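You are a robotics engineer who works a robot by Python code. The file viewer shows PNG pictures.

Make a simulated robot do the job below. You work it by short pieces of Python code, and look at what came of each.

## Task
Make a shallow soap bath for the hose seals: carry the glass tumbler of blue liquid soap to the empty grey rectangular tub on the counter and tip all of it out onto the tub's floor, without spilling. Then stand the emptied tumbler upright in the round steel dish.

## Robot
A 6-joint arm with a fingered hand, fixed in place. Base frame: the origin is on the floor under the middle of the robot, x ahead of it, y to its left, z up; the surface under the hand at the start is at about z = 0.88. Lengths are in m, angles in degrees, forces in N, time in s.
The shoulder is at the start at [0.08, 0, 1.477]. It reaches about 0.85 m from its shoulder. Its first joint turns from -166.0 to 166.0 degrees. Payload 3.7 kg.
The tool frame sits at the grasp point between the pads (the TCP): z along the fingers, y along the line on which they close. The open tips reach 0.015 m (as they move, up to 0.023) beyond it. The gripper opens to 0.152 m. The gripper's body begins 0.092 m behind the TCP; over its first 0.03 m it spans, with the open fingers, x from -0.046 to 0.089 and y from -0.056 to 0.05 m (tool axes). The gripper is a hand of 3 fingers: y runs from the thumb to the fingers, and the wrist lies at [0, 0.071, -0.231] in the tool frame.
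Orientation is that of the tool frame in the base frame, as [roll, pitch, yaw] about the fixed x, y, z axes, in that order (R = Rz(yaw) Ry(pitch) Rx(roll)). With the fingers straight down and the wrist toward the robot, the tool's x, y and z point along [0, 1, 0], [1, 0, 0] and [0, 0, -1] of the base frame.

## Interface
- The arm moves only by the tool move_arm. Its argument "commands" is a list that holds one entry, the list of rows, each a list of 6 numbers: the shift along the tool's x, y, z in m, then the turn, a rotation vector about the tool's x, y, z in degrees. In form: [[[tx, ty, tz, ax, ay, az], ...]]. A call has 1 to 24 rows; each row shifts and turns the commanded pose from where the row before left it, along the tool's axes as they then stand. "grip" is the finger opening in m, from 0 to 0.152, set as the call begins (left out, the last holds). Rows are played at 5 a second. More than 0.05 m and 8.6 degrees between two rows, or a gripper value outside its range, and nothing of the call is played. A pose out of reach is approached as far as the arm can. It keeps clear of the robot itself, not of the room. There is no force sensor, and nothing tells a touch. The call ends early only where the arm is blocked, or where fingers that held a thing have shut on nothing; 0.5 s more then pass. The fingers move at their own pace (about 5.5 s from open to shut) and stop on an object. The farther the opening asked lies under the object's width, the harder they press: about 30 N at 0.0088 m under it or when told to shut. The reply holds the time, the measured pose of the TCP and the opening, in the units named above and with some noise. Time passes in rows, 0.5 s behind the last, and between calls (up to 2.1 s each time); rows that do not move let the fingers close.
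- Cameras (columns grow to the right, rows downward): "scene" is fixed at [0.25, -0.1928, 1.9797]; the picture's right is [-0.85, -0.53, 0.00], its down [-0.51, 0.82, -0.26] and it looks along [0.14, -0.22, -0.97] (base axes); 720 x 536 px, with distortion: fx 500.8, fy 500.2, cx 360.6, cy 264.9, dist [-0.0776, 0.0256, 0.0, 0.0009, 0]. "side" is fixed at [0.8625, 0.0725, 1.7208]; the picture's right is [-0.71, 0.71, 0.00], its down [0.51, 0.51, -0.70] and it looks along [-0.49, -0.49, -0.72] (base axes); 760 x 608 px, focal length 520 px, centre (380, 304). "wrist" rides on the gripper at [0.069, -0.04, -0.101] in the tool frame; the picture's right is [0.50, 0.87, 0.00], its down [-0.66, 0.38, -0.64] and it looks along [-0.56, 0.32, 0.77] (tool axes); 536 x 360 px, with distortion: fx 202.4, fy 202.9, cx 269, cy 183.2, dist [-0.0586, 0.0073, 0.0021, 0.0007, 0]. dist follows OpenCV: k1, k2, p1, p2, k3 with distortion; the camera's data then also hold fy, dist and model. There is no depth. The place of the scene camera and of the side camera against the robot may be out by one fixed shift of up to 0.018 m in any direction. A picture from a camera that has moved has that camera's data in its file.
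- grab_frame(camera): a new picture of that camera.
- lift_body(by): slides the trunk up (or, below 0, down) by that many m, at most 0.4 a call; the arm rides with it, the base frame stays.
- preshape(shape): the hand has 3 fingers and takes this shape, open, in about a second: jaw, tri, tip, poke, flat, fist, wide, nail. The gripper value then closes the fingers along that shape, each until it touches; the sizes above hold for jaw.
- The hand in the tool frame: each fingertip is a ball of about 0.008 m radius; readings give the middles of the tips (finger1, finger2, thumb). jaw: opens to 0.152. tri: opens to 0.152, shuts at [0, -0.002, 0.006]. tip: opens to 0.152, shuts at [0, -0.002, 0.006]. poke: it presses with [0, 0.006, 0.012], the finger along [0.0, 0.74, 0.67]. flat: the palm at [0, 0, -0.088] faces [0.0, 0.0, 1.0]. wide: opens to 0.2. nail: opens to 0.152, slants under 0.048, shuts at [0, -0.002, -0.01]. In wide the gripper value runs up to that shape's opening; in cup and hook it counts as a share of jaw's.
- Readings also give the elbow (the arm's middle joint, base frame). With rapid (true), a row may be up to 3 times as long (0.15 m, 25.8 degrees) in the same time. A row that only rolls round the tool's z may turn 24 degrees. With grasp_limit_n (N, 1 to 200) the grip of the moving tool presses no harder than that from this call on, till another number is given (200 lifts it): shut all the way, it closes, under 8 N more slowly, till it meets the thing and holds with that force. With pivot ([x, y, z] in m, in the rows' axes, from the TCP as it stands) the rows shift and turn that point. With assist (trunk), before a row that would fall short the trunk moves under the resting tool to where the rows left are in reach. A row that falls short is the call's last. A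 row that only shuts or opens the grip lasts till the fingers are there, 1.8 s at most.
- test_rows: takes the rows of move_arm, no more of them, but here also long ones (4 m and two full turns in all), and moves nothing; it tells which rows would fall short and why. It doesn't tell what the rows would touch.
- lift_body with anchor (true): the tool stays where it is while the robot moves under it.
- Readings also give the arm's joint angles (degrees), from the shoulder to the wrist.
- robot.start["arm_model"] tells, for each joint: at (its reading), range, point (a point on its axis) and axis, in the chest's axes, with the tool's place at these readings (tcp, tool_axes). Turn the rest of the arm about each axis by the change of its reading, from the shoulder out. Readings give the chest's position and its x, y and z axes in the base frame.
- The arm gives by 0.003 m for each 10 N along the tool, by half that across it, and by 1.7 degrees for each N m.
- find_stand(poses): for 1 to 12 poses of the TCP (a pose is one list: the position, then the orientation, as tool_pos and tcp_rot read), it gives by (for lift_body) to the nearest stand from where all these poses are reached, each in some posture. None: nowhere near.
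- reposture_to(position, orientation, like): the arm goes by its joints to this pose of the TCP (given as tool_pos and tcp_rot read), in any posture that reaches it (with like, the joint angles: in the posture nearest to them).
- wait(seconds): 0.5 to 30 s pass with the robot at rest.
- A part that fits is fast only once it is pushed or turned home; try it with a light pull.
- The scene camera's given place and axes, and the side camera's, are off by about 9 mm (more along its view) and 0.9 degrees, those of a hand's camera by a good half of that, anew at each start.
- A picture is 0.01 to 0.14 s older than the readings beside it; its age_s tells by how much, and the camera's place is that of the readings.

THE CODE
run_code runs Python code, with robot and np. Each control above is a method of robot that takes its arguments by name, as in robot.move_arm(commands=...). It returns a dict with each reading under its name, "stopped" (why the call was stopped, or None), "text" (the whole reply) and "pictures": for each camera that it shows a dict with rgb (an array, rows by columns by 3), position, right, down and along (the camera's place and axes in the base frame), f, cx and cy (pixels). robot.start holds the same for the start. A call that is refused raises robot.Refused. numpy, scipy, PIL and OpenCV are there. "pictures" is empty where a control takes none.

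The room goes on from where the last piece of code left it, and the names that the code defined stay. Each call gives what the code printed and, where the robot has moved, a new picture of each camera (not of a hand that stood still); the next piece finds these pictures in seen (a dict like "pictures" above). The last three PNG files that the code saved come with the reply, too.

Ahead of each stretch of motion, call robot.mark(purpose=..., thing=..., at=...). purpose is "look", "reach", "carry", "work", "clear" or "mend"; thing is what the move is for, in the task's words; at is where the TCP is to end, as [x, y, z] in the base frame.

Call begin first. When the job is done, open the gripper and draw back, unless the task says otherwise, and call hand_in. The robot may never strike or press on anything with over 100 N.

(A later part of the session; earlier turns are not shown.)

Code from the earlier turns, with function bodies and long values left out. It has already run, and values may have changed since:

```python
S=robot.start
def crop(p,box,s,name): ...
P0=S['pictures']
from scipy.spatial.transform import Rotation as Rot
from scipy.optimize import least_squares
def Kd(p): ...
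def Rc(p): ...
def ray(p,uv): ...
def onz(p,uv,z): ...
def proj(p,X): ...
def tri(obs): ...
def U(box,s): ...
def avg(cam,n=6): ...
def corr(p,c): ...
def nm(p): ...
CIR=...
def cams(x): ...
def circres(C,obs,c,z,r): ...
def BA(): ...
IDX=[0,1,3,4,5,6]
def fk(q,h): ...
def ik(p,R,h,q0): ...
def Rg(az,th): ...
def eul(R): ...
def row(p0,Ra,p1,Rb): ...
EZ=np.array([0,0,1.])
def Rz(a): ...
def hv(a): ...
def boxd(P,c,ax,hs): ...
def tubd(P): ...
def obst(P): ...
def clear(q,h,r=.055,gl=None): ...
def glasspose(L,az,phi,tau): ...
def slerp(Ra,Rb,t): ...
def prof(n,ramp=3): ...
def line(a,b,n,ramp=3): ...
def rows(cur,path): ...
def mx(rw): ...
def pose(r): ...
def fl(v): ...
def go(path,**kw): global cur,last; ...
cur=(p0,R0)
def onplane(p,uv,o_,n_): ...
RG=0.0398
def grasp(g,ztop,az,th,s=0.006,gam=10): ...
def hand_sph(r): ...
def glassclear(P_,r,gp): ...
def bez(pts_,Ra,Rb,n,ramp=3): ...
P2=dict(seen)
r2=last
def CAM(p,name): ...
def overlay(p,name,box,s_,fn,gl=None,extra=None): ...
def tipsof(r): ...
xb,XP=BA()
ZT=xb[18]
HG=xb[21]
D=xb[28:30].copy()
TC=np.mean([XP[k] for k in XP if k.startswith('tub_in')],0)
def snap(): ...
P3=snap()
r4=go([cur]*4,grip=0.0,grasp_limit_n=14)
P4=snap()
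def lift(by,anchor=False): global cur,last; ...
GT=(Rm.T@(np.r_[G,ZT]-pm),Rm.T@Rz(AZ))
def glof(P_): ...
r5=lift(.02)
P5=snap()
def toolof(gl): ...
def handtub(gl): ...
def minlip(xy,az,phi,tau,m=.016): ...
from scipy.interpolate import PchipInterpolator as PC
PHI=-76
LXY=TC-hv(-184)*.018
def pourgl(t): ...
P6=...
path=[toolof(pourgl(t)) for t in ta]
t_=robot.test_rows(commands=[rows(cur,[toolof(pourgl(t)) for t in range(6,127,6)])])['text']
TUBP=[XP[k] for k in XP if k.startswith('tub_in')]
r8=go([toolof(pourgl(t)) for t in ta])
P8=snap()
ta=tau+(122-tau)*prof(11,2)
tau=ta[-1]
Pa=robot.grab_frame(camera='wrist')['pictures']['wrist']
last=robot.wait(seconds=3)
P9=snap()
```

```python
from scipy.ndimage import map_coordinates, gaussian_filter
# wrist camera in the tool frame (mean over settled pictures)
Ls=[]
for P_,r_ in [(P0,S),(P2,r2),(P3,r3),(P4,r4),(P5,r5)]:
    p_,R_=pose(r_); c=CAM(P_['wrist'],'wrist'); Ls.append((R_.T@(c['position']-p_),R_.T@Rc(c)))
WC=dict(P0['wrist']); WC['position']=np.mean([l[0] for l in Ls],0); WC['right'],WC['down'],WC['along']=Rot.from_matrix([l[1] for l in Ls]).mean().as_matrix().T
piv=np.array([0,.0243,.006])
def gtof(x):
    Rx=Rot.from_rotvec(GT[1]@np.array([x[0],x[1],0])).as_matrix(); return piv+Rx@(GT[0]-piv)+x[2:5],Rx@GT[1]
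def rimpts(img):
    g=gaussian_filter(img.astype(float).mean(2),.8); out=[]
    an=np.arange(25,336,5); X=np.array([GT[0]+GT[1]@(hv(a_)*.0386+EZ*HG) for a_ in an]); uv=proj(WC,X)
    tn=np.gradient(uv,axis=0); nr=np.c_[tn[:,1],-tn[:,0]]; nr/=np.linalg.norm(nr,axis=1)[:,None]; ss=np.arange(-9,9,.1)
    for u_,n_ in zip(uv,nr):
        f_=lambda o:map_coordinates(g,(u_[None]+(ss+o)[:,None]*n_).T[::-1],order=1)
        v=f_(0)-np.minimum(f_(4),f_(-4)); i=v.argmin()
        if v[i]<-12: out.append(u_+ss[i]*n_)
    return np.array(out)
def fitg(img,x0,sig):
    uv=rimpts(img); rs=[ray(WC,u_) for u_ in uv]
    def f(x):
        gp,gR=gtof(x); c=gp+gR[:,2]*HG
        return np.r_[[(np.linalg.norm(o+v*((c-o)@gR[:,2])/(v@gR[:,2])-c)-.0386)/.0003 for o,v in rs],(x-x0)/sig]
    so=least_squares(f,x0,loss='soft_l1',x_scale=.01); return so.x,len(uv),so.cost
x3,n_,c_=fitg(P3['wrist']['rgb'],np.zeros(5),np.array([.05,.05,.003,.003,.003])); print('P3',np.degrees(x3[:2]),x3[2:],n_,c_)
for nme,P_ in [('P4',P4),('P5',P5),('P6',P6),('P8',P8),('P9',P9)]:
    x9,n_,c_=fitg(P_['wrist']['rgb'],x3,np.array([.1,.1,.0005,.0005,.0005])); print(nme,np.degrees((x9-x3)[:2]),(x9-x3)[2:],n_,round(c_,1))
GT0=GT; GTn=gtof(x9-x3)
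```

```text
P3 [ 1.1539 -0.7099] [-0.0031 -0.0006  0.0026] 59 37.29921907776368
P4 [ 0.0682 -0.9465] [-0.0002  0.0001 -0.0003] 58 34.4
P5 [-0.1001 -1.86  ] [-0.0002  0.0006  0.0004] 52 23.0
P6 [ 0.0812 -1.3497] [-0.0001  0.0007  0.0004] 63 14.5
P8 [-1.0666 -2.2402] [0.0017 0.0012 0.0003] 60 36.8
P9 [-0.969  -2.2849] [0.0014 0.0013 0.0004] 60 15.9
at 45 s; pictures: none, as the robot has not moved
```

```python
glnow=(cur[0]+cur[1]@GTn[0],cur[1]@GTn[1])
AZD=-30; ZD=ZT+.002
N_=24
v=np.r_[3,6,8,8.2,8.2,8.2,8.2,8,7.8,7.5,7.2,6.8,6.5,6,5.5,5,4,3,2,1,0,0,0,0]; tl=122-np.cumsum(v)/v.sum()*122
sv=np.r_[np.zeros(6),.12,.3,.55,.8,np.ones(10),.8,.6,.38,.16]; sp=np.cumsum(sv)/sv.sum()
Lend=np.r_[D,0]+hv(AZD+PHI)*RG
path=[]
for i in range(N_):
    t=max(tl[i],0); s_=sp[i]
    zb=float(PC([0,.1,.35,1],[1.03,1.035,1.03,.945])(s_))
    z=max(zb+HG*np.cos(np.radians(min(t,90))), TC[2]+.043+.002*(i+1) if s_<.3 else 0)
    L=np.r_[LXY[:2]*(1-s_)+Lend[:2]*s_,z]
    k=(i+1)/N_; GT=(GT0[0]*(1-k)+GTn[0]*k,slerp(GT0[1],GTn[1],k))
    path.append(toolof(glasspose(L,-108+(AZD+108)*s_,PHI,t)))
GT=GTn
print(mx(rows(cur,path)))
q=np.array(last['joint angles']); h=last['chest position'][2]
down=line(path[-1],toolof((np.r_[D,ZD],Rz(AZD))),3,0)
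for t,P_ in zip(list(tl)+[0]*3,path+down):
    q,e=ik(*P_,h,q); c=clear(q,h,.049,glof(P_)); print(round(t),P_[0].round(3),q[IDX].round(0),round(e,4),*[c[k] for k in('tub','knobs','counter','bottle')])
print(robot.test_rows(commands=[rows(cur,path)])['text'])
print(robot.test_rows(commands=[rows(cur,path[1::2]+down+[(down[-1][0]-down[-1][1][:,2]*.05+EZ*.01,down[-1][1]),(down[-1][0]-down[-1][1][:,2]*.09+EZ*.1,down[-1][1])])])['text'])
```

```text
(np.float64(0.0465), np.float64(9.25))
119 [ 0.349 -0.688  1.092] [ 72.  39.  69. -20. -28. -40.] 0.0 ('neck', 0.031) ('fore', 0.055) ('cam', 0.078) ('upper', 0.481)
113 [ 0.354 -0.689  1.093] [ 72.  40.  70. -20. -32. -46.] 0.0 ('cam', 0.035) ('fore', 0.065) ('cam', 0.086) ('upper', 0.479)
105 [ 0.361 -0.689  1.092] [ 71.  41.  71. -21. -36. -53.] 0.0 ('f1', 0.038) ('fore', 0.077) ('cam', 0.097) ('upper', 0.476)
96 [ 0.367 -0.69   1.09 ] [ 70.  43.  72. -24. -41. -60.] 0.0 ('f1', 0.037) ('fore', 0.088) ('upper', 0.108) ('upper', 0.471)
88 [ 0.373 -0.69   1.088] [ 69.  45.  71. -26. -44. -66.] 0.0 ('f1', 0.037) ('fore', 0.095) ('upper', 0.114) ('upper', 0.466)
80 [ 0.378 -0.691  1.085] [ 67.  47.  70. -30. -47. -71.] 0.0 ('f1', 0.036) ('fore', 0.103) ('upper', 0.122) ('upper', 0.459)
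71 [ 0.384 -0.686  1.085] [ 66.  49.  70. -32. -50. -78.] 0.0 ('f1', 0.039) ('fore', 0.112) ('upper', 0.129) ('upper', 0.451)
63 [ 0.393 -0.674  1.092] [ 64.  50.  72. -33. -54. -87.] 0.0 ('glass', 0.037) ('fore', 0.121) ('upper', 0.135) ('upper', 0.442)
55 [ 0.406 -0.651  1.098] [ 61.  50.  77. -33. -59. -96.] 0.0 ('glass', 0.036) ('fore', 0.129) ('upper', 0.134) ('upper', 0.429)
48 [ 0.422 -0.617  1.101] [  58.   48.   83.  -32.  -63. -107.] 0.0 ('glass', 0.04) ('fore', 0.137) ('upper', 0.127) ('upper', 0.415)
40 [ 0.441 -0.574  1.101] [  54.   46.   90.  -31.  -67. -117.] 0.0 ('glass', 0.063) ('fore', 0.146) ('upper', 0.115) ('fore', 0.393)
34 [ 0.458 -0.531  1.099] [  50.   43.   97.  -31.  -69. -126.] 0.0 ('glass', 0.097) ('fore', 0.159) ('upper', 0.105) ('fore', 0.368)
27 [ 0.474 -0.489  1.097] [  46.   41.  103.  -31.  -71. -134.] 0.0 ('glass', 0.134) ('f1', 0.164) ('upper', 0.095) ('fore', 0.341)
21 [ 0.489 -0.448  1.092] [  41.   38.  108.  -31.  -73. -141.] 0.0 ('glass', 0.171) ('f1', 0.171) ('upper', 0.087) ('fore', 0.314)
15 [ 0.504 -0.407  1.085] [  36.   35.  112.  -32.  -73. -147.] 0.0 ('glass', 0.208) ('f1', 0.183) ('upper', 0.081) ('f2', 0.283)
10 [ 0.519 -0.366  1.076] [  31.   32.  115.  -32.  -72. -152.] 0.0 ('glass', 0.243) ('f1', 0.199) ('upper', 0.079) ('f2', 0.243)
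6 [ 0.533 -0.326  1.065] [  26.   29.  118.  -32.  -71. -156.] 0.0 ('f1', 0.278) ('f1', 0.218) ('upper', 0.081) ('f2', 0.206)
3 [ 0.547 -0.286  1.054] [  21.   26.  119.  -33.  -69. -158.] 0.0 ('cam', 0.314) ('f1', 0.241) ('upper', 0.088) ('f2', 0.172)
1 [ 0.562 -0.247  1.041] [  17.   24.  120.  -32.  -67. -160.] 0.0 ('cam', 0.344) ('f1', 0.266) ('upper', 0.097) ('f2', 0.138)
0 [ 0.577 -0.207  1.028] [  12.   21.  120.  -32.  -65. -160.] 0.0 ('cam', 0.374) ('f1', 0.293) ('glass', 0.087) ('f2', 0.107)
0 [ 0.589 -0.175  1.017] [   9.   20.  119.  -31.  -63. -160.] 0.0 ('cam', 0.399) ('upper', 0.316) ('glass', 0.076) ('f2', 0.088)
0 [ 0.597 -0.151  1.008] [   7.   19.  119.  -30.  -61. -159.] 0.0 ('cam', 0.417) ('upper', 0.323) ('glass', 0.068) ('f2', 0.071)
0 [ 0.603 -0.136  1.002] [   5.   19.  118.  -29.  -60. -159.] 0.0 ('cam', 0.43) ('upper', 0.327) ('glass', 0.062) ('f2', 0.058)
0 [ 0.605 -0.129  1.   ] [   5.   18.  118.  -29.  -59. -159.] 0.0 ('cam', 0.435) ('upper', 0.328) ('glass', 0.06) ('f2', 0.054)
0 [ 0.605 -0.129  0.981] [   5.   16.  116.  -30.  -56. -157.] 0.0 ('cam', 0.43) ('upper', 0.331) ('glass', 0.041) ('f2', 0.054)
0 [ 0.605 -0.129  0.961] [   5.   15.  114.  -32.  -53. -154.] 0.0 ('cam', 0.427) ('fore', 0.331) ('glass', 0.021) ('f2', 0.054)
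0 [ 0.605 -0.129  0.942] [   5.   13.  111.  -33.  -49. -152.] 0.0 ('cam', 0.424) ('fore', 0.33) ('glass', 0.002) ('f2', 0.054)
every row is in reach
fingertips at the last pose, as now bent (base frame): [[0.569, -0.157, 0.981], [0.612, -0.086, 0.984], [0.638, -0.148, 1.029]]
every row is in reach
fingertips at the last pose, as now bent (base frame): [[0.517, -0.129, 1.091], [0.559, -0.058, 1.094], [0.586, -0.119, 1.14]]
at 45 s; pictures: scene, wrist, side
```

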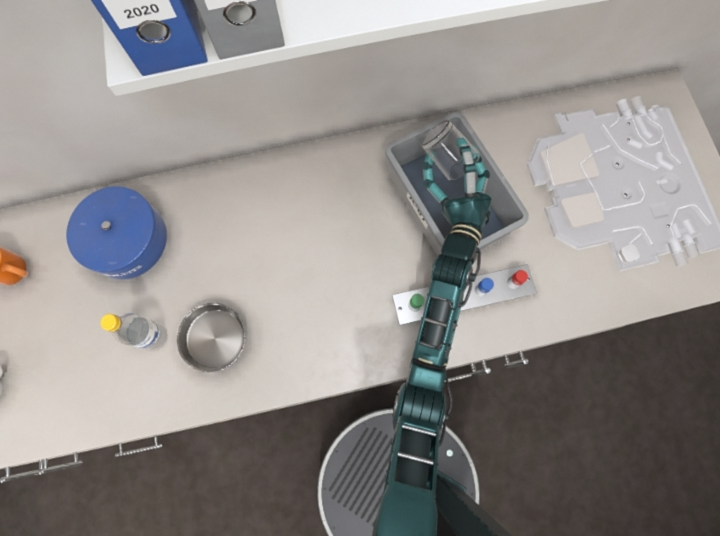

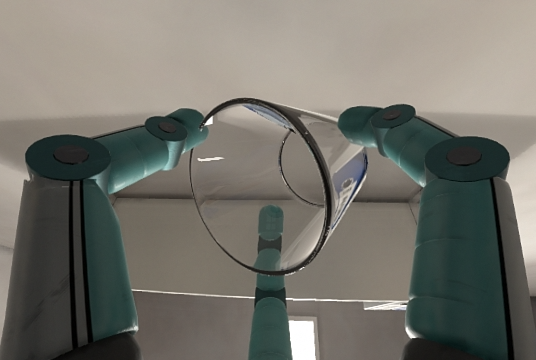

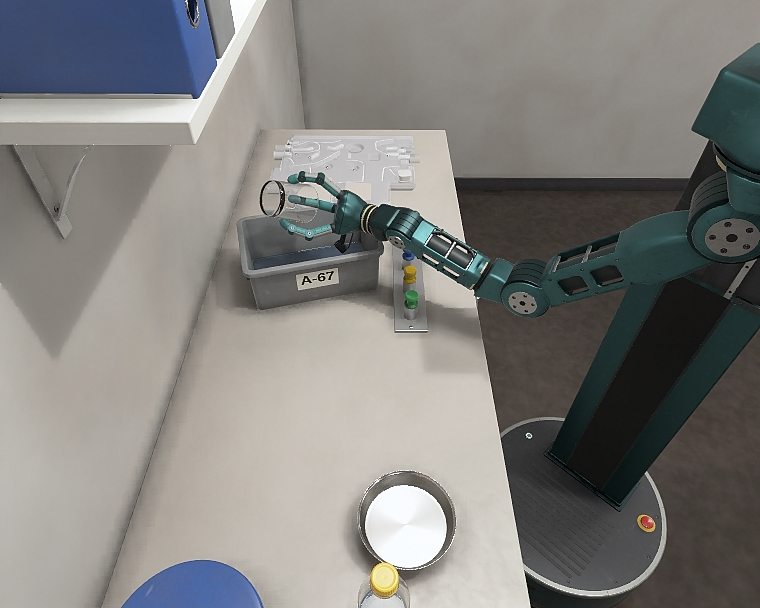

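```python
v=np.r_[3,6,8,8.2,8.2,8.2,8.2,7.8,7.3,6.6,5.8,5.8,5.8,5.6,5.4,5,4.6,4,3.4,2.6,1.7,.8,0,0]; tl=122-np.cumsum(v)/v.sum()*122
path=[]
for i in range(N_):
    t=max(tl[i],0); s_=sp[i]
    zb=float(PC([0,.1,.35,1],[1.03,1.035,1.028,.942])(s_))
    z=max(zb+HG*np.cos(np.radians(min(t,90))), TC[2]+.043+.002*(i+1) if s_<.3 else 0)
    L=np.r_[LXY[:2]*(1-s_)+Lend[:2]*s_,z]
    k=(i+1)/N_; GT=(GT0[0]*(1-k)+GTn[0]*k,slerp(GT0[1],GTn[1],k))
    path.append(toolof(glasspose(L,-108+(AZD+108)*s_,PHI,t)))
GT=GTn
m_=mx(rows(cur,path)); q=np.array(last['joint angles']); cm=1
for P_ in path:
    q,e=ik(*P_,h,q); cm=min(cm,min(x[1] for x in clear(q,h,.049,glof(P_)).values()))
t_=robot.test_rows(commands=[rows(cur,path)])['text']; print(m_,cm,t_)
if m_[1]<8.6 and cm>.025 and t_.startswith('every'):
    robot.mark(purpose='carry',thing='emptied tumbler to the round steel dish',at=fl(toolof((np.r_[D,ZD],Rz(AZD)))[0]))
    r10=go(path); P10=snap()
    DP=[np.r_[D,ZT+.0336]+hv(a_)*.0753 for a_ in range(0,360,10)]+[np.r_[D,ZT+.003]+hv(a_)*.0635 for a_ in range(0,360,10)]+[np.r_[D,ZD]]
    overlay(P10['wrist'],'wrist',(0,0,536,360),3,'a.png',None,DP)
    crop(P10['side'],(320,420,520,608),5,'b.png')
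    x10,n_,c_=fitg(P10['wrist']['rgb'],np.r_[x3],np.array([.1,.1,.0005,.0005,.0005])); print(np.degrees((x10-x3)[:2]),(x10-x3)[2:],n_,c_)
```

```text
(np.float64(0.0466), np.float64(8.17)) 0.03 every row is in reach
fingertips at the last pose, as now bent (base frame): [[0.569, -0.157, 0.978], [0.611, -0.086, 0.981], [0.638, -0.148, 1.027]]
t: 51.0
tool_pos: [0.6032, -0.1276, 0.9996]
tcp_rot: [-139.0, 1.3, -119.8]
finger_gap: 0.0796
shape: jaw
fingertips: [[0.0425, 0.0256, 0.0065], [-0.04, 0.0233, 0.006], [-0.0006, -0.0482, 0.0045]]
joint angles: [4.7, 18.0, 0.0, 118.4, -28.8, -59.7, -159.1]
elbow: [0.2203, -0.0118, 0.9631]
joints allow a turn about the tool's z of: [90.0, -10.0]
trunk travel left (down, up): [-0.637, 0.203]
chest position: [0.001, -0.0004, 1.2757]
chest axes: [[1.0, 0.0, -0.0004], [0.0, 1.0, 0.0001], [0.0004, -0.0001, 1.0]]
err [-0.0021  0.0017  0.0026] [-0.1189 -0.3252  0.125 ] stopped None
[ 0.3439 -1.063 ] [-0.0007  0.0001  0.0008] 63 95.47887362537261
at 51 s; pictures: scene, wrist, side, a.png, b.png
```

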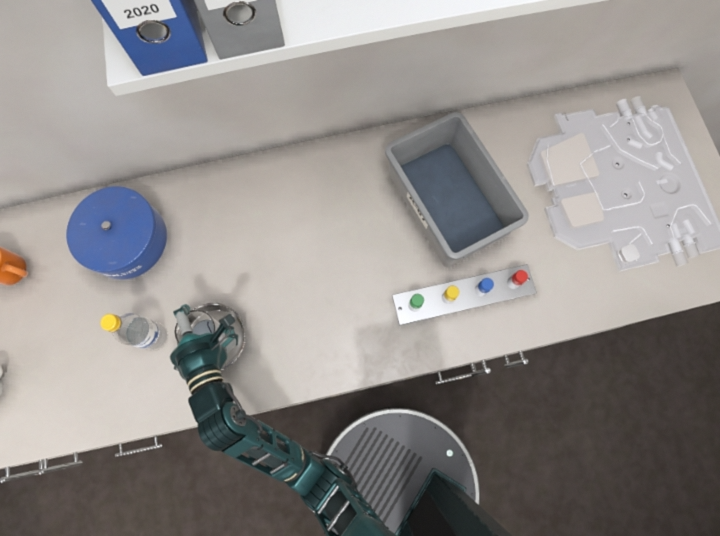

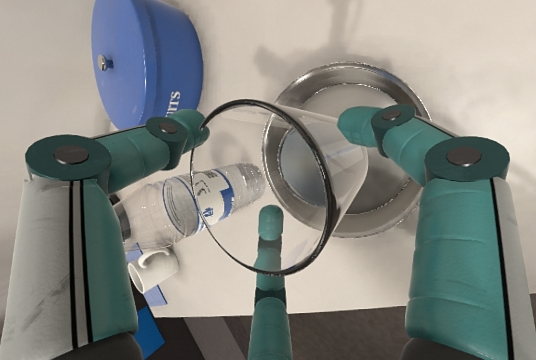

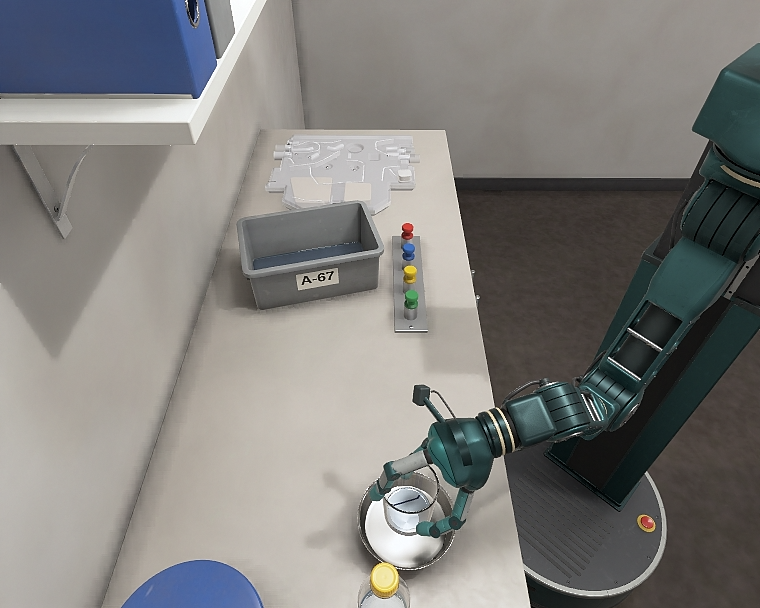

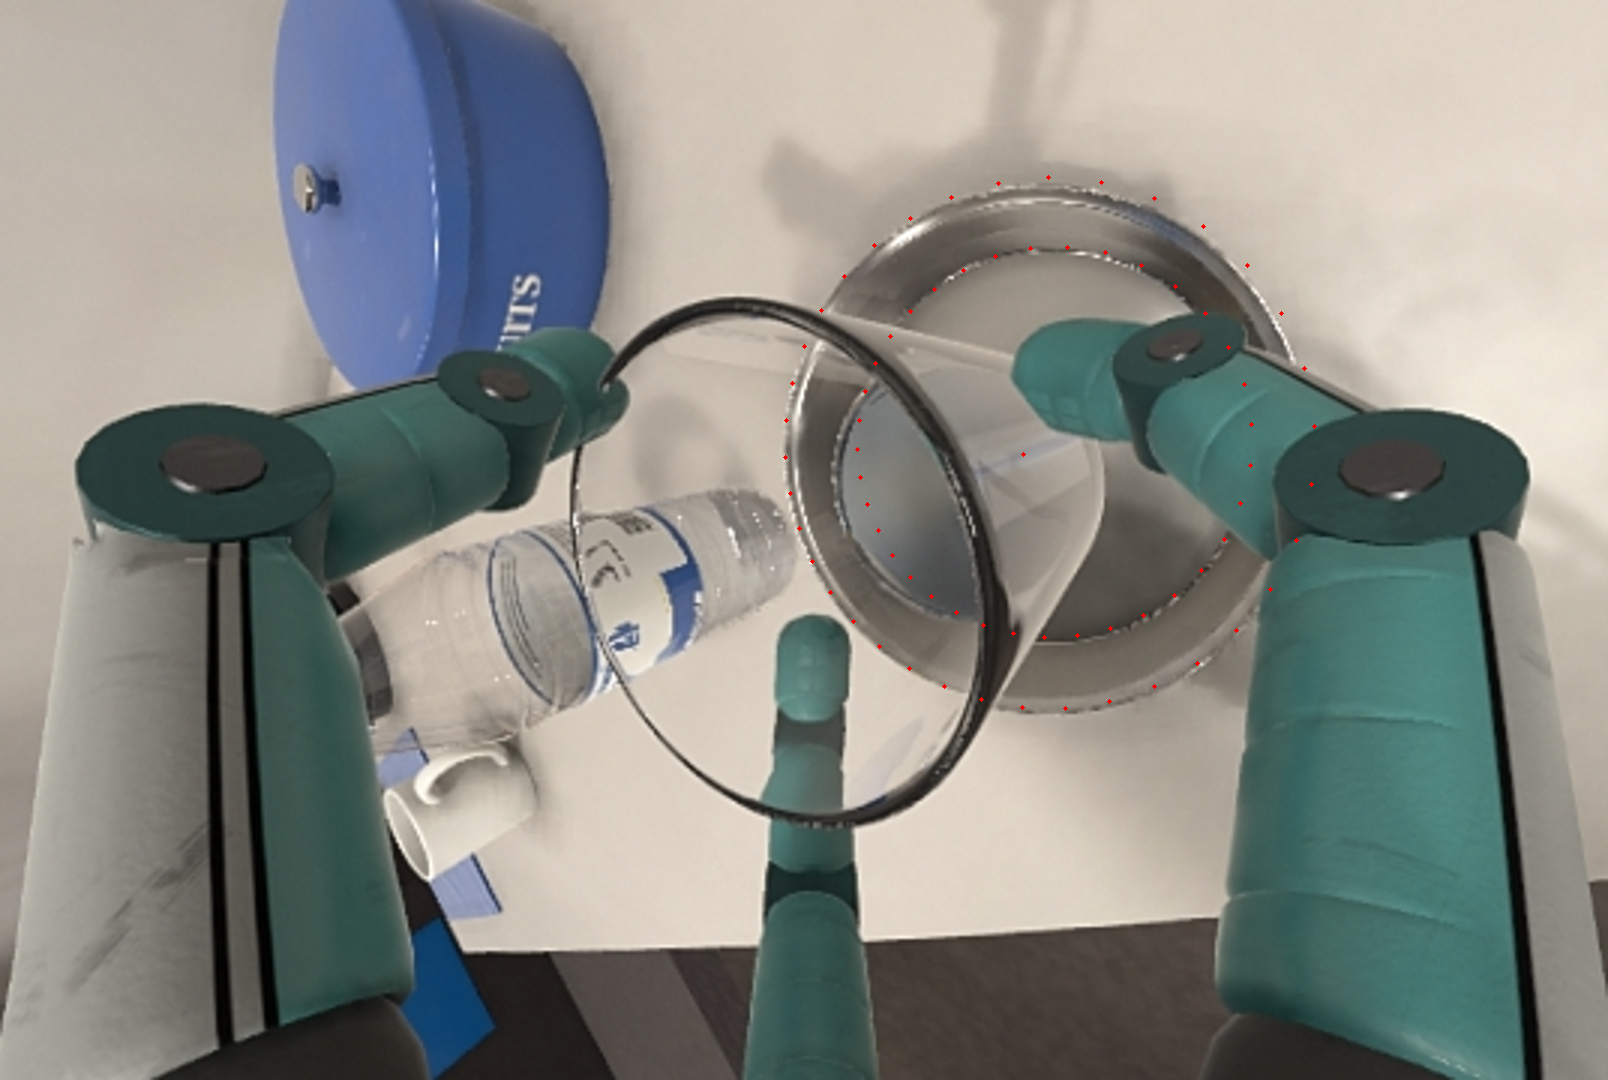

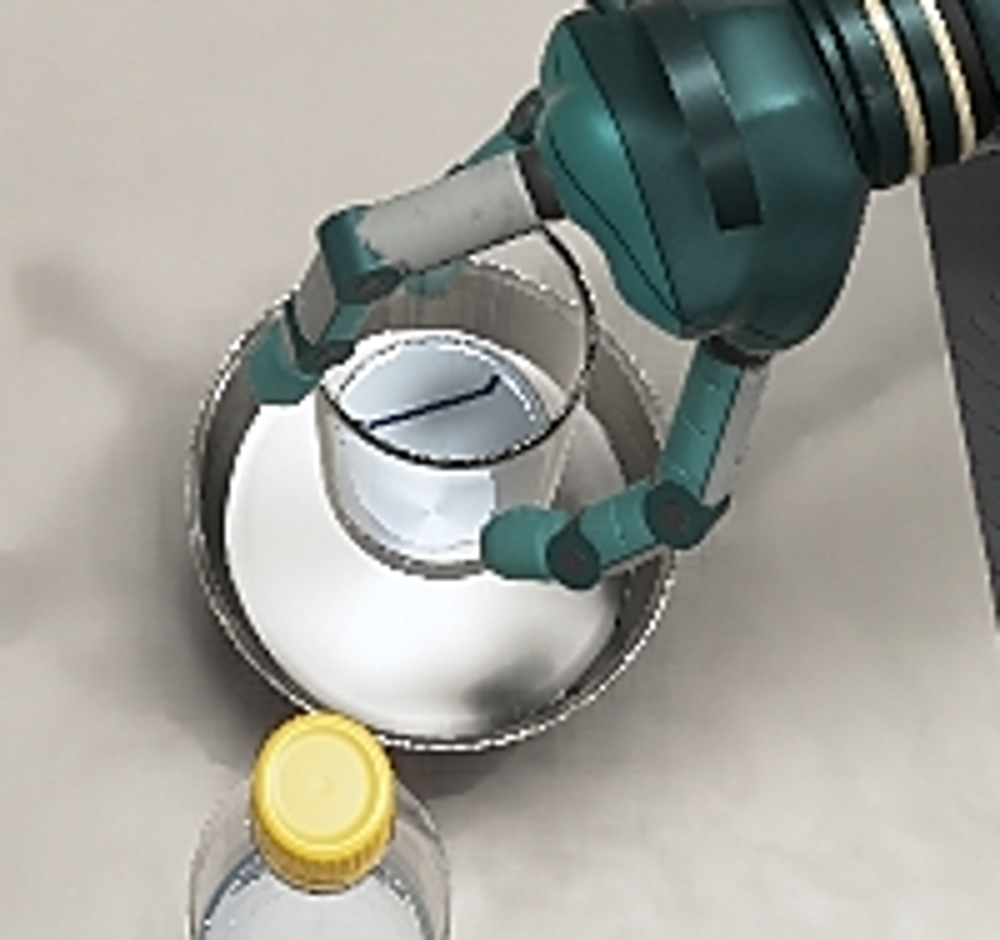

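```python
GT=gtof((x10-x3)*.5)
want=toolof((np.r_[D,ZT+.0022],Rz(AZD)))
tgt=(want[0]-np.array([-.0015,.001,.0026]),want[1])
w_=np.cumsum([1,2,3,3,2.5,1.6,1,.6,.4,.25]); w_/=w_[-1]
path=[(cur[0]+(tgt[0]-cur[0])*t,slerp(cur[1],tgt[1],t)) for t in w_]
def dishclear(P_,r):
    N,Pn,rad=hand_sph(r); X=Pn@P_[1].T+P_[0]-np.r_[D,ZT]; rr=np.linalg.norm(X[:,:2],axis=1)
    d=np.min([np.hypot(rr-(.0635+.0085*t),X[:,2]-.0336*t) for t in np.linspace(0,1,8)]+[np.hypot(rr-.075,X[:,2]-.0336)],0)-rad; return N[d.argmin()],round(float(d.min()),4)
print([(r_,dishclear(want,r_)) for r_ in (.048,.056,.06,.064,.07)])
robot.mark(purpose='carry',thing='emptied tumbler to the round steel dish',at=fl(want[0]))
r11=go(path); P11=snap(); print(glof(pose(r11))[0])
overlay(P11['wrist'],'wrist',(0,0,536,360),3,'a.png',None,DP)
crop(P11['side'],(320,420,520,608),5,'b.png')
```

```text
[(0.048, ('f2', 0.0173)), (0.056, ('f2', 0.0113)), (0.06, ('f2', 0.0079)), (0.064, ('f2', 0.0043)), (0.07, ('f2', -0.0015))]
t: 53.5
tool_pos: [0.6047, -0.1288, 0.9534]
tcp_rot: [-138.6, 1.0, -119.6]
finger_gap: 0.0795
shape: jaw
fingertips: [[0.0425, 0.0256, 0.0065], [-0.04, 0.0233, 0.006], [0.0, -0.0478, 0.0066]]
joint angles: [4.7, 13.8, 0.0, 112.4, -32.5, -50.6, -153.1]
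elbow: [0.1954, -0.0108, 0.9532]
joints allow a turn about the tool's z of: [100.0, -10.0]
trunk travel left (down, up): [-0.637, 0.203]
chest position: [-0.0026, 0.0003, 1.2768]
chest axes: [[1.0, -0.0001, 0.0017], [0.0001, 1.0, -0.0003], [-0.0017, 0.0003, 1.0]]
err [-0.0019  0.0018  0.0134] [ 0.8101 -0.3647 -0.117 ] stopped None
[ 0.5964 -0.1259  0.8981]
at 53 s; pictures: scene, wrist, side, a.png, b.png
```

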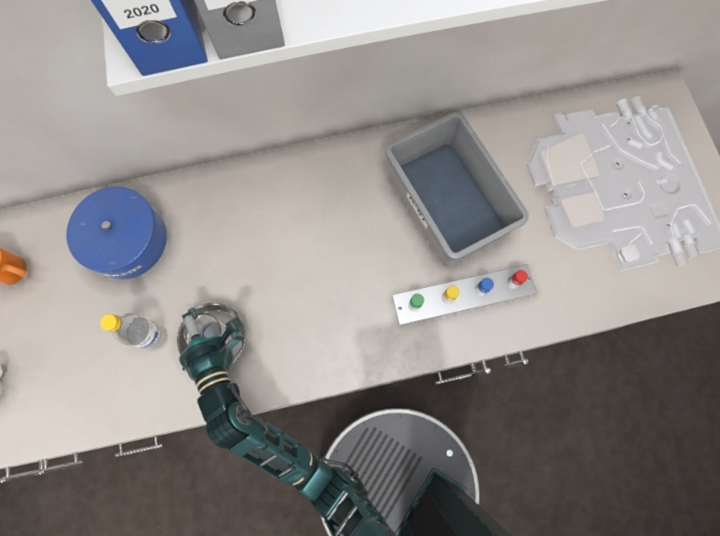

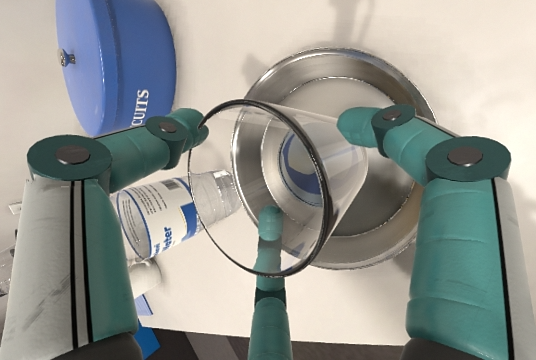

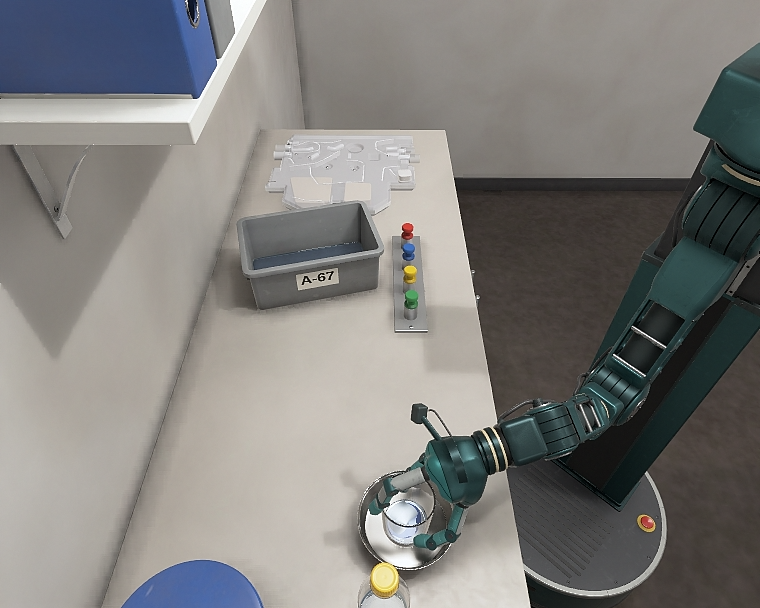

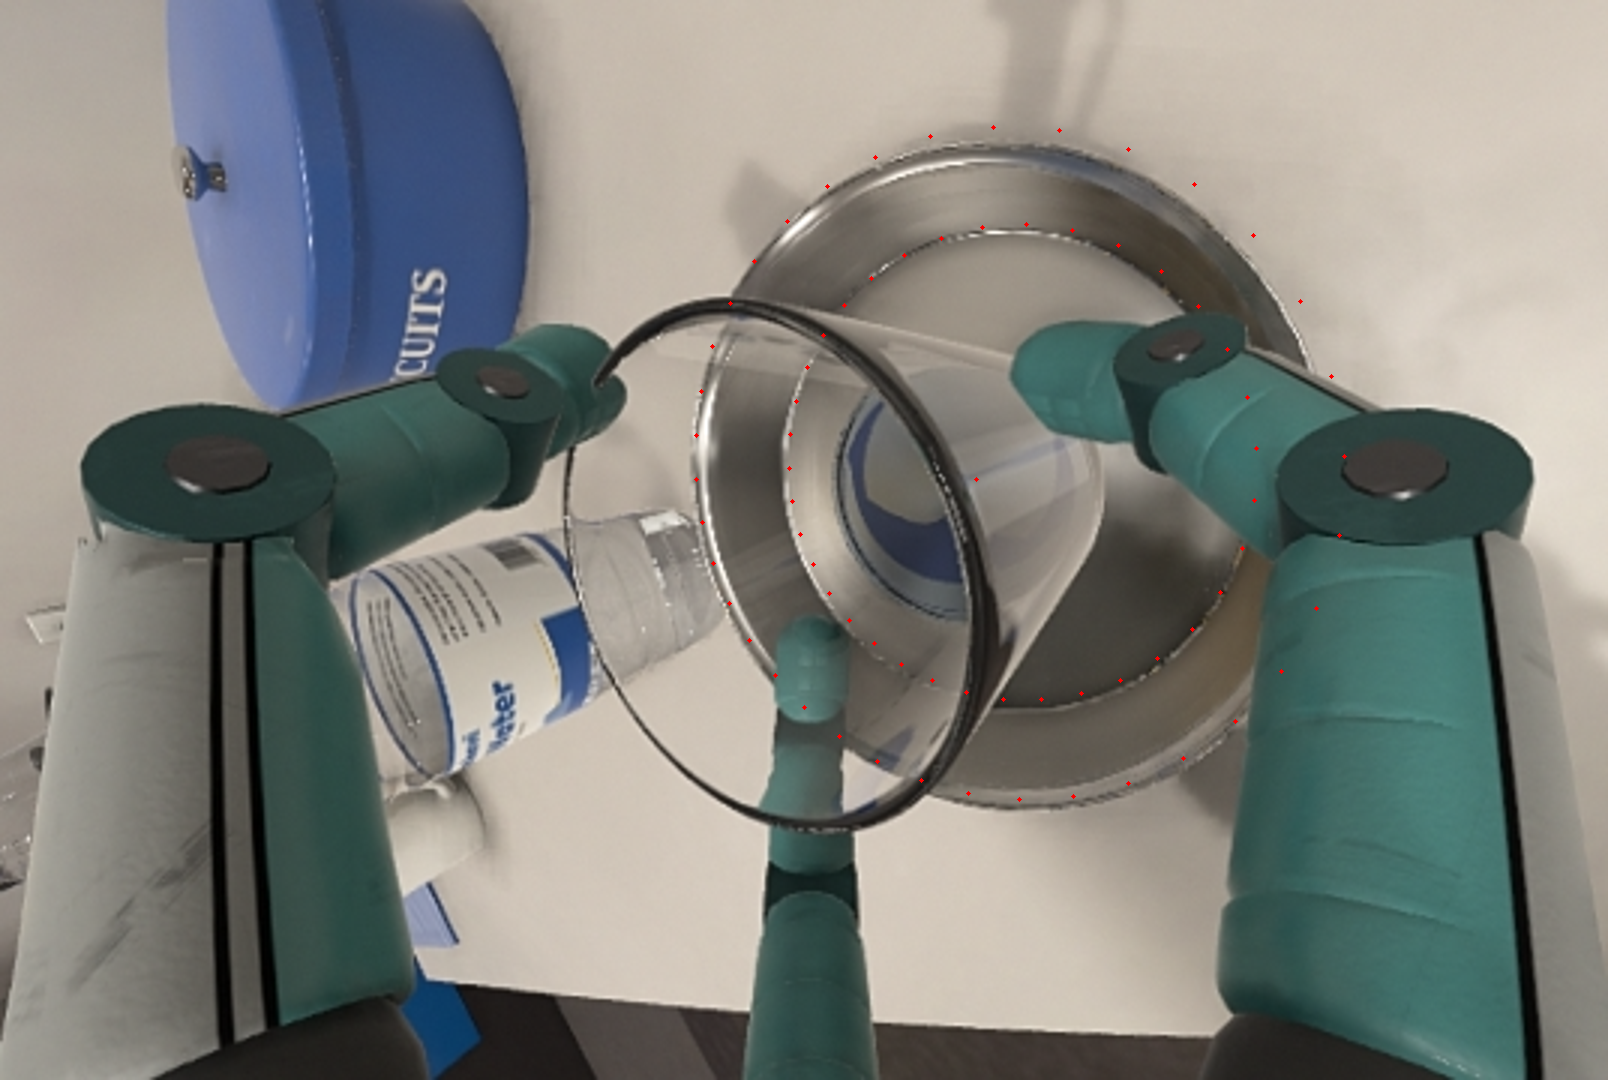

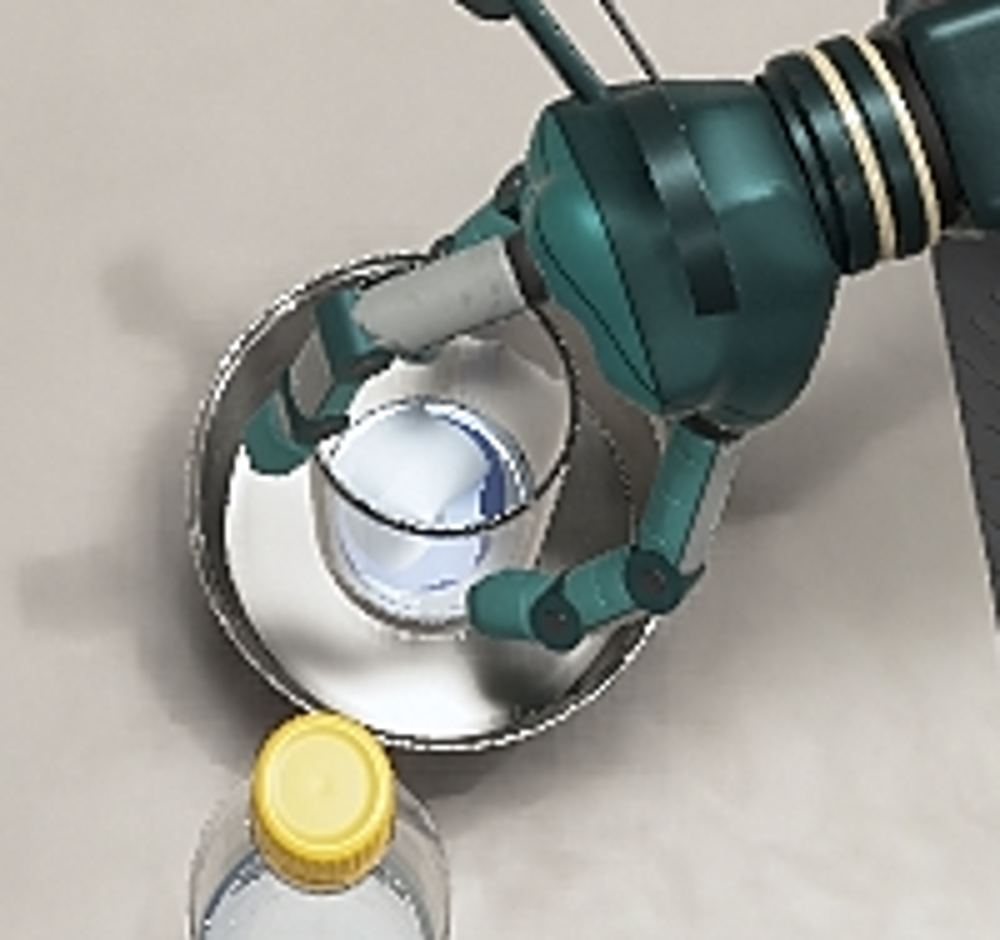

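```python
P12=snap()
def tcp_from_cam(p):
    c=CAM(p,'wrist'); R=Rc(c)@Rc(WC).T; return c['position']-R@WC['position'],R
for P_ in (P10,P11,seen,P12): print(tcp_from_cam(P_['wrist'])[0])
print('cmd',cur[0], tipsof(r11))
print(robot.test_rows(commands=[[[0,0,0,0,0,0]]])['text'])
w3=U((0,0),3); C=cams(xb); C['w10']=CAM(P10['wrist'],'wrist'); C['w11']=CAM(P11['wrist'],'wrist')
rim=[('w11',w3(*x)) for x in [(995,141),(900,153),(800,212),(730,300),(690,450),(710,580),(1030,810),(1130,792),(1230,735),(1300,345),(1220,228),(1120,163)]]+[('w10',w3(*x)) for x in [(1050,186),(930,210),(840,287),(785,440),(830,597),(1050,714),(1190,675),(1285,345),(1200,235)]]
flo=[('w11',w3(*x)) for x in [(1010,230),(930,243),(860,290),(785,460),(820,590),(1040,709),(1140,678),(1222,595),(1170,288),(1100,245)]]+[('w10',w3(*x)) for x in [(1050,250),(960,272),(905,315),(1140,268),(1060,642),(1150,617),(1215,555)]]
for nme,o in [('rim w',rim),('rim all',rim+CIR['dishrim']),('floor w',flo),('floor all',flo+CIR['dishfl'])]:
    so=least_squares(lambda x:circres(C,o,x[:2],x[2],x[3]),[*D,.9,.07],x_scale=.01); print(nme,so.x,np.std(so.fun))
crop(P12['wrist'],(250,100,390,230),7,'a.png'); crop(P10['wrist'],(250,100,390,230),7,'c.png')
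crop(P12['side'],(480,260,740,520),4,'b.png')
```

```text
[ 0.6029 -0.1277  0.9992]
[ 0.6038 -0.1285  0.9538]
[ 0.6038 -0.1285  0.9538]
[ 0.6038 -0.1285  0.9538]
cmd [ 0.6066 -0.1306  0.94  ] [[ 0.5709 -0.1581  0.9309]
 [ 0.6129 -0.0871  0.9342]
 [ 0.6394 -0.1491  0.9801]]
every row is in reach
fingertips at the last pose, as now bent (base frame): [[0.57, -0.158, 0.921], [0.613, -0.087, 0.924], [0.639, -0.149, 0.969]]
rim w [ 0.5945 -0.1255  0.9257  0.0722] 0.579179263010654
rim all [ 0.5962 -0.1245  0.9214  0.0746] 0.7205744328868519
floor w [ 0.5971 -0.1244  0.8875  0.0647] 0.3357699048817136
floor all [ 0.5958 -0.1255  0.8918  0.063 ] 0.5089734447406888
at 53 s; pictures: scene, wrist, side, a.png, c.png, b.png
```

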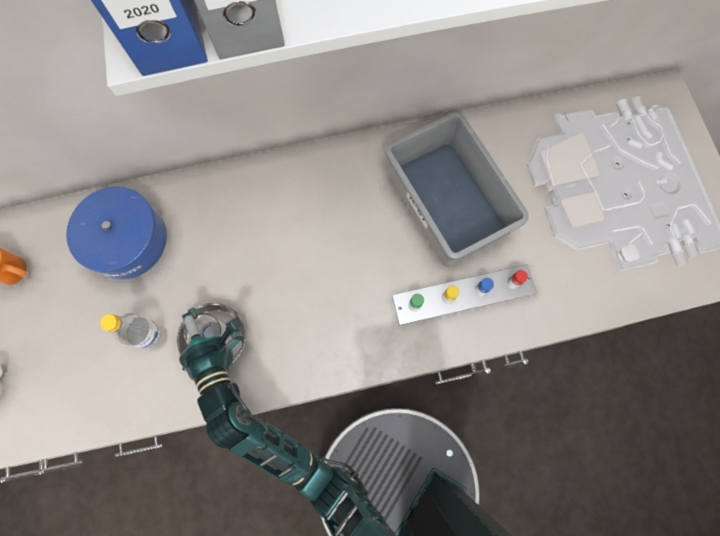

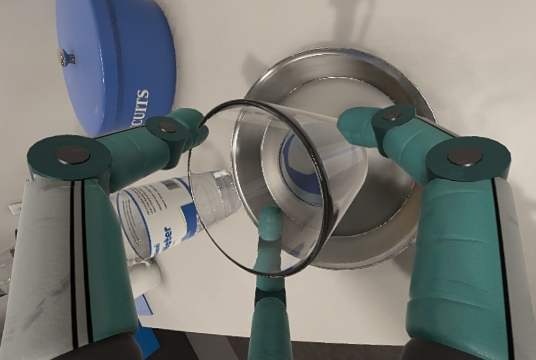

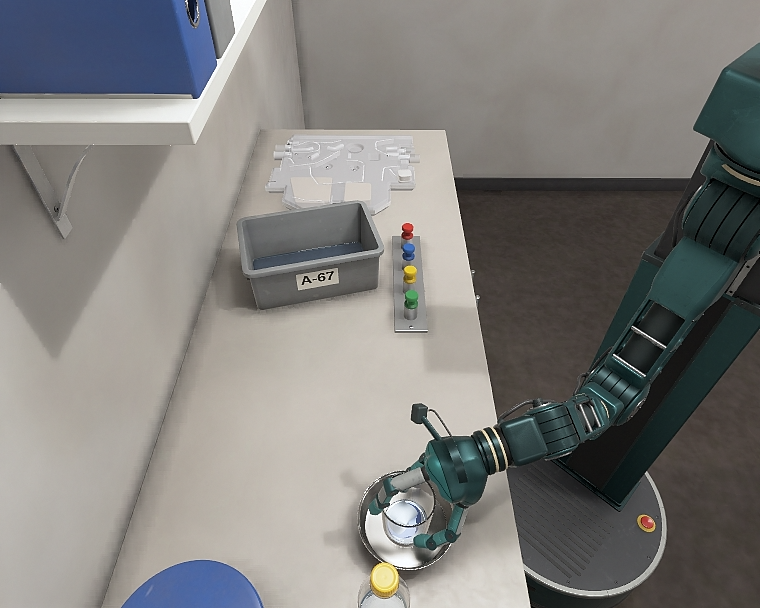

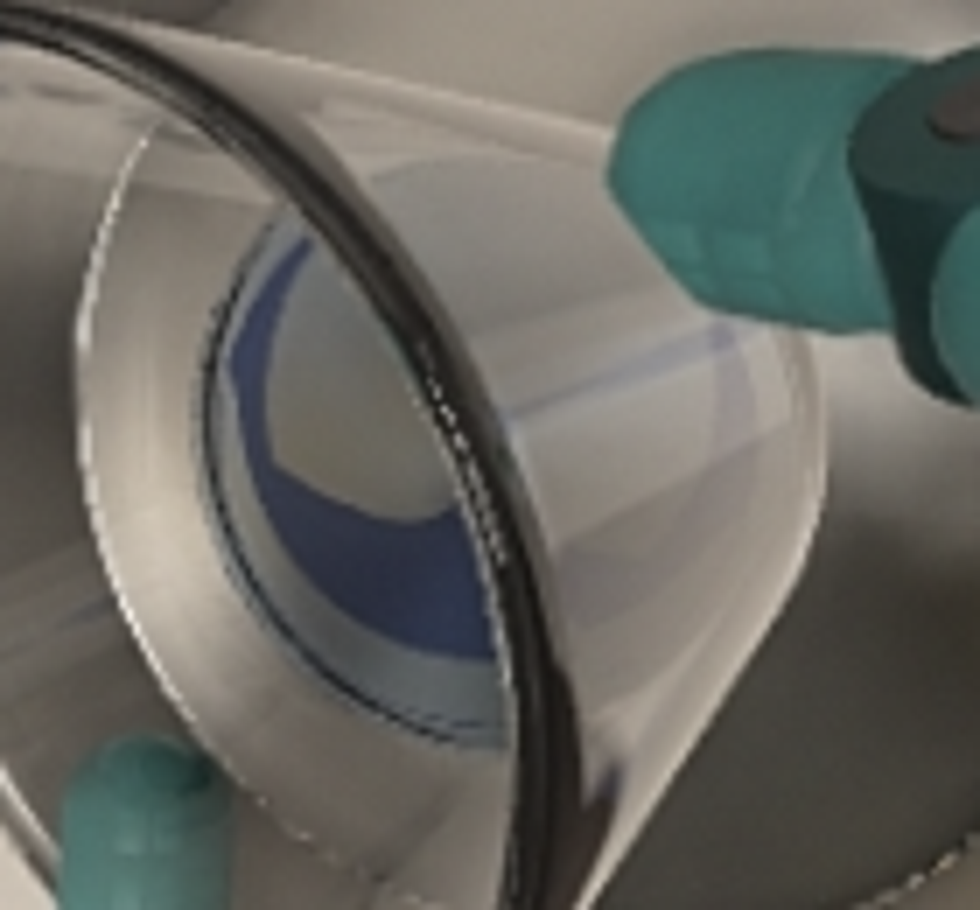

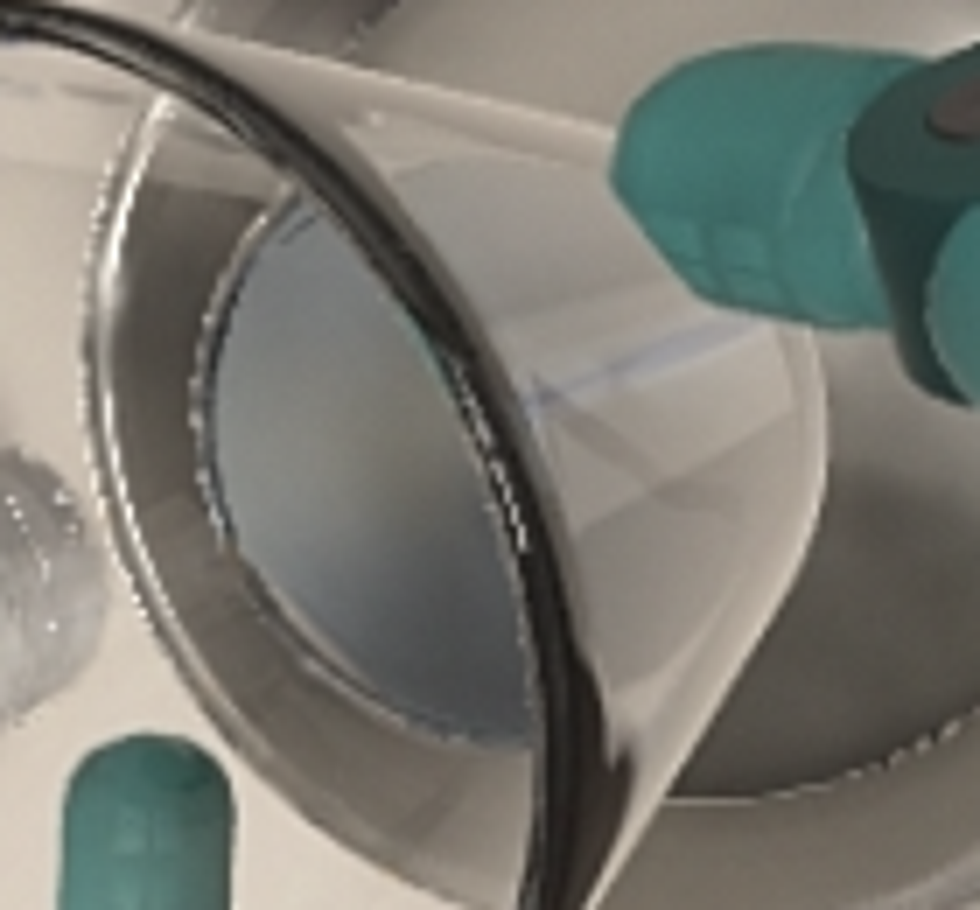

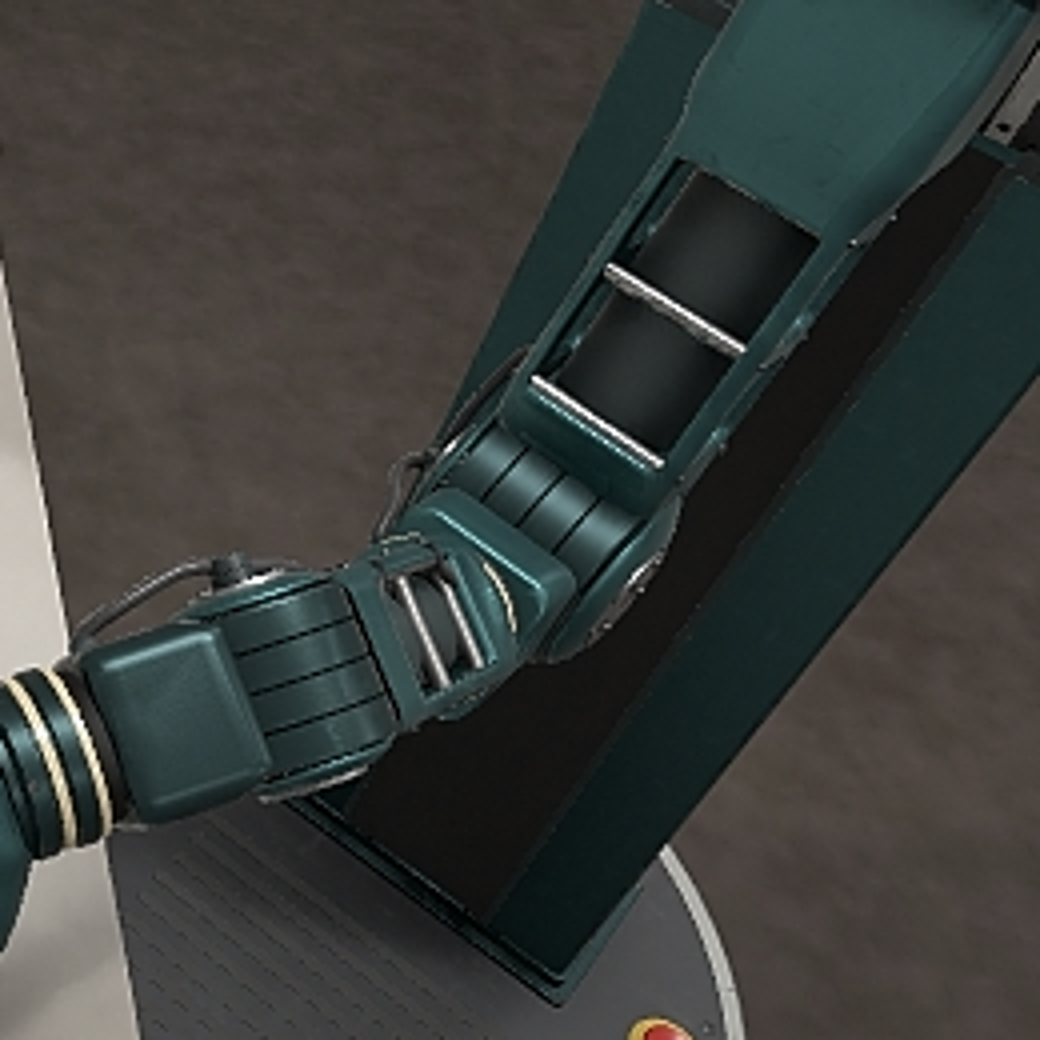

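```python
tgt=(cur[0]+EZ*.009,cur[1])
robot.mark(purpose='carry',thing='emptied tumbler to the round steel dish',at=fl(pose(r11)[0]))
r13=go(line(cur,tgt,2,0)); P13=snap(); print(glof(pose(r13))[0])
crop(P13['wrist'],(180,40,440,290),4,'a.png')
crop(P13['side'],(320,420,520,608),5,'b.png')
```

```text
t: 54.4
tool_pos: [0.6037, -0.1283, 0.9552]
tcp_rot: [-139.2, 0.8, -119.6]
finger_gap: 0.0794
shape: jaw
fingertips: [[0.0425, 0.0256, 0.0065], [-0.04, 0.0233, 0.006], [0.0, -0.0478, 0.0066]]
joint angles: [4.8, 14.0, 0.0, 113.0, -31.7, -51.7, -154.0]
elbow: [0.194, -0.0136, 0.9513]
joints allow a turn about the tool's z of: [100.0, -10.0]
trunk travel left (down, up): [-0.637, 0.203]
chest position: [0.0013, -0.0002, 1.276]
chest axes: [[1.0, 0.0001, 0.0001], [-0.0001, 1.0, -0.0001], [-0.0001, 0.0001, 1.0]]
err [-0.0029  0.0023  0.0062] [ 0.2107 -0.2125 -0.2493] stopped None
[ 0.5948 -0.1253  0.9   ]
at 54 s; pictures: scene, wrist, side, a.png, b.png
```

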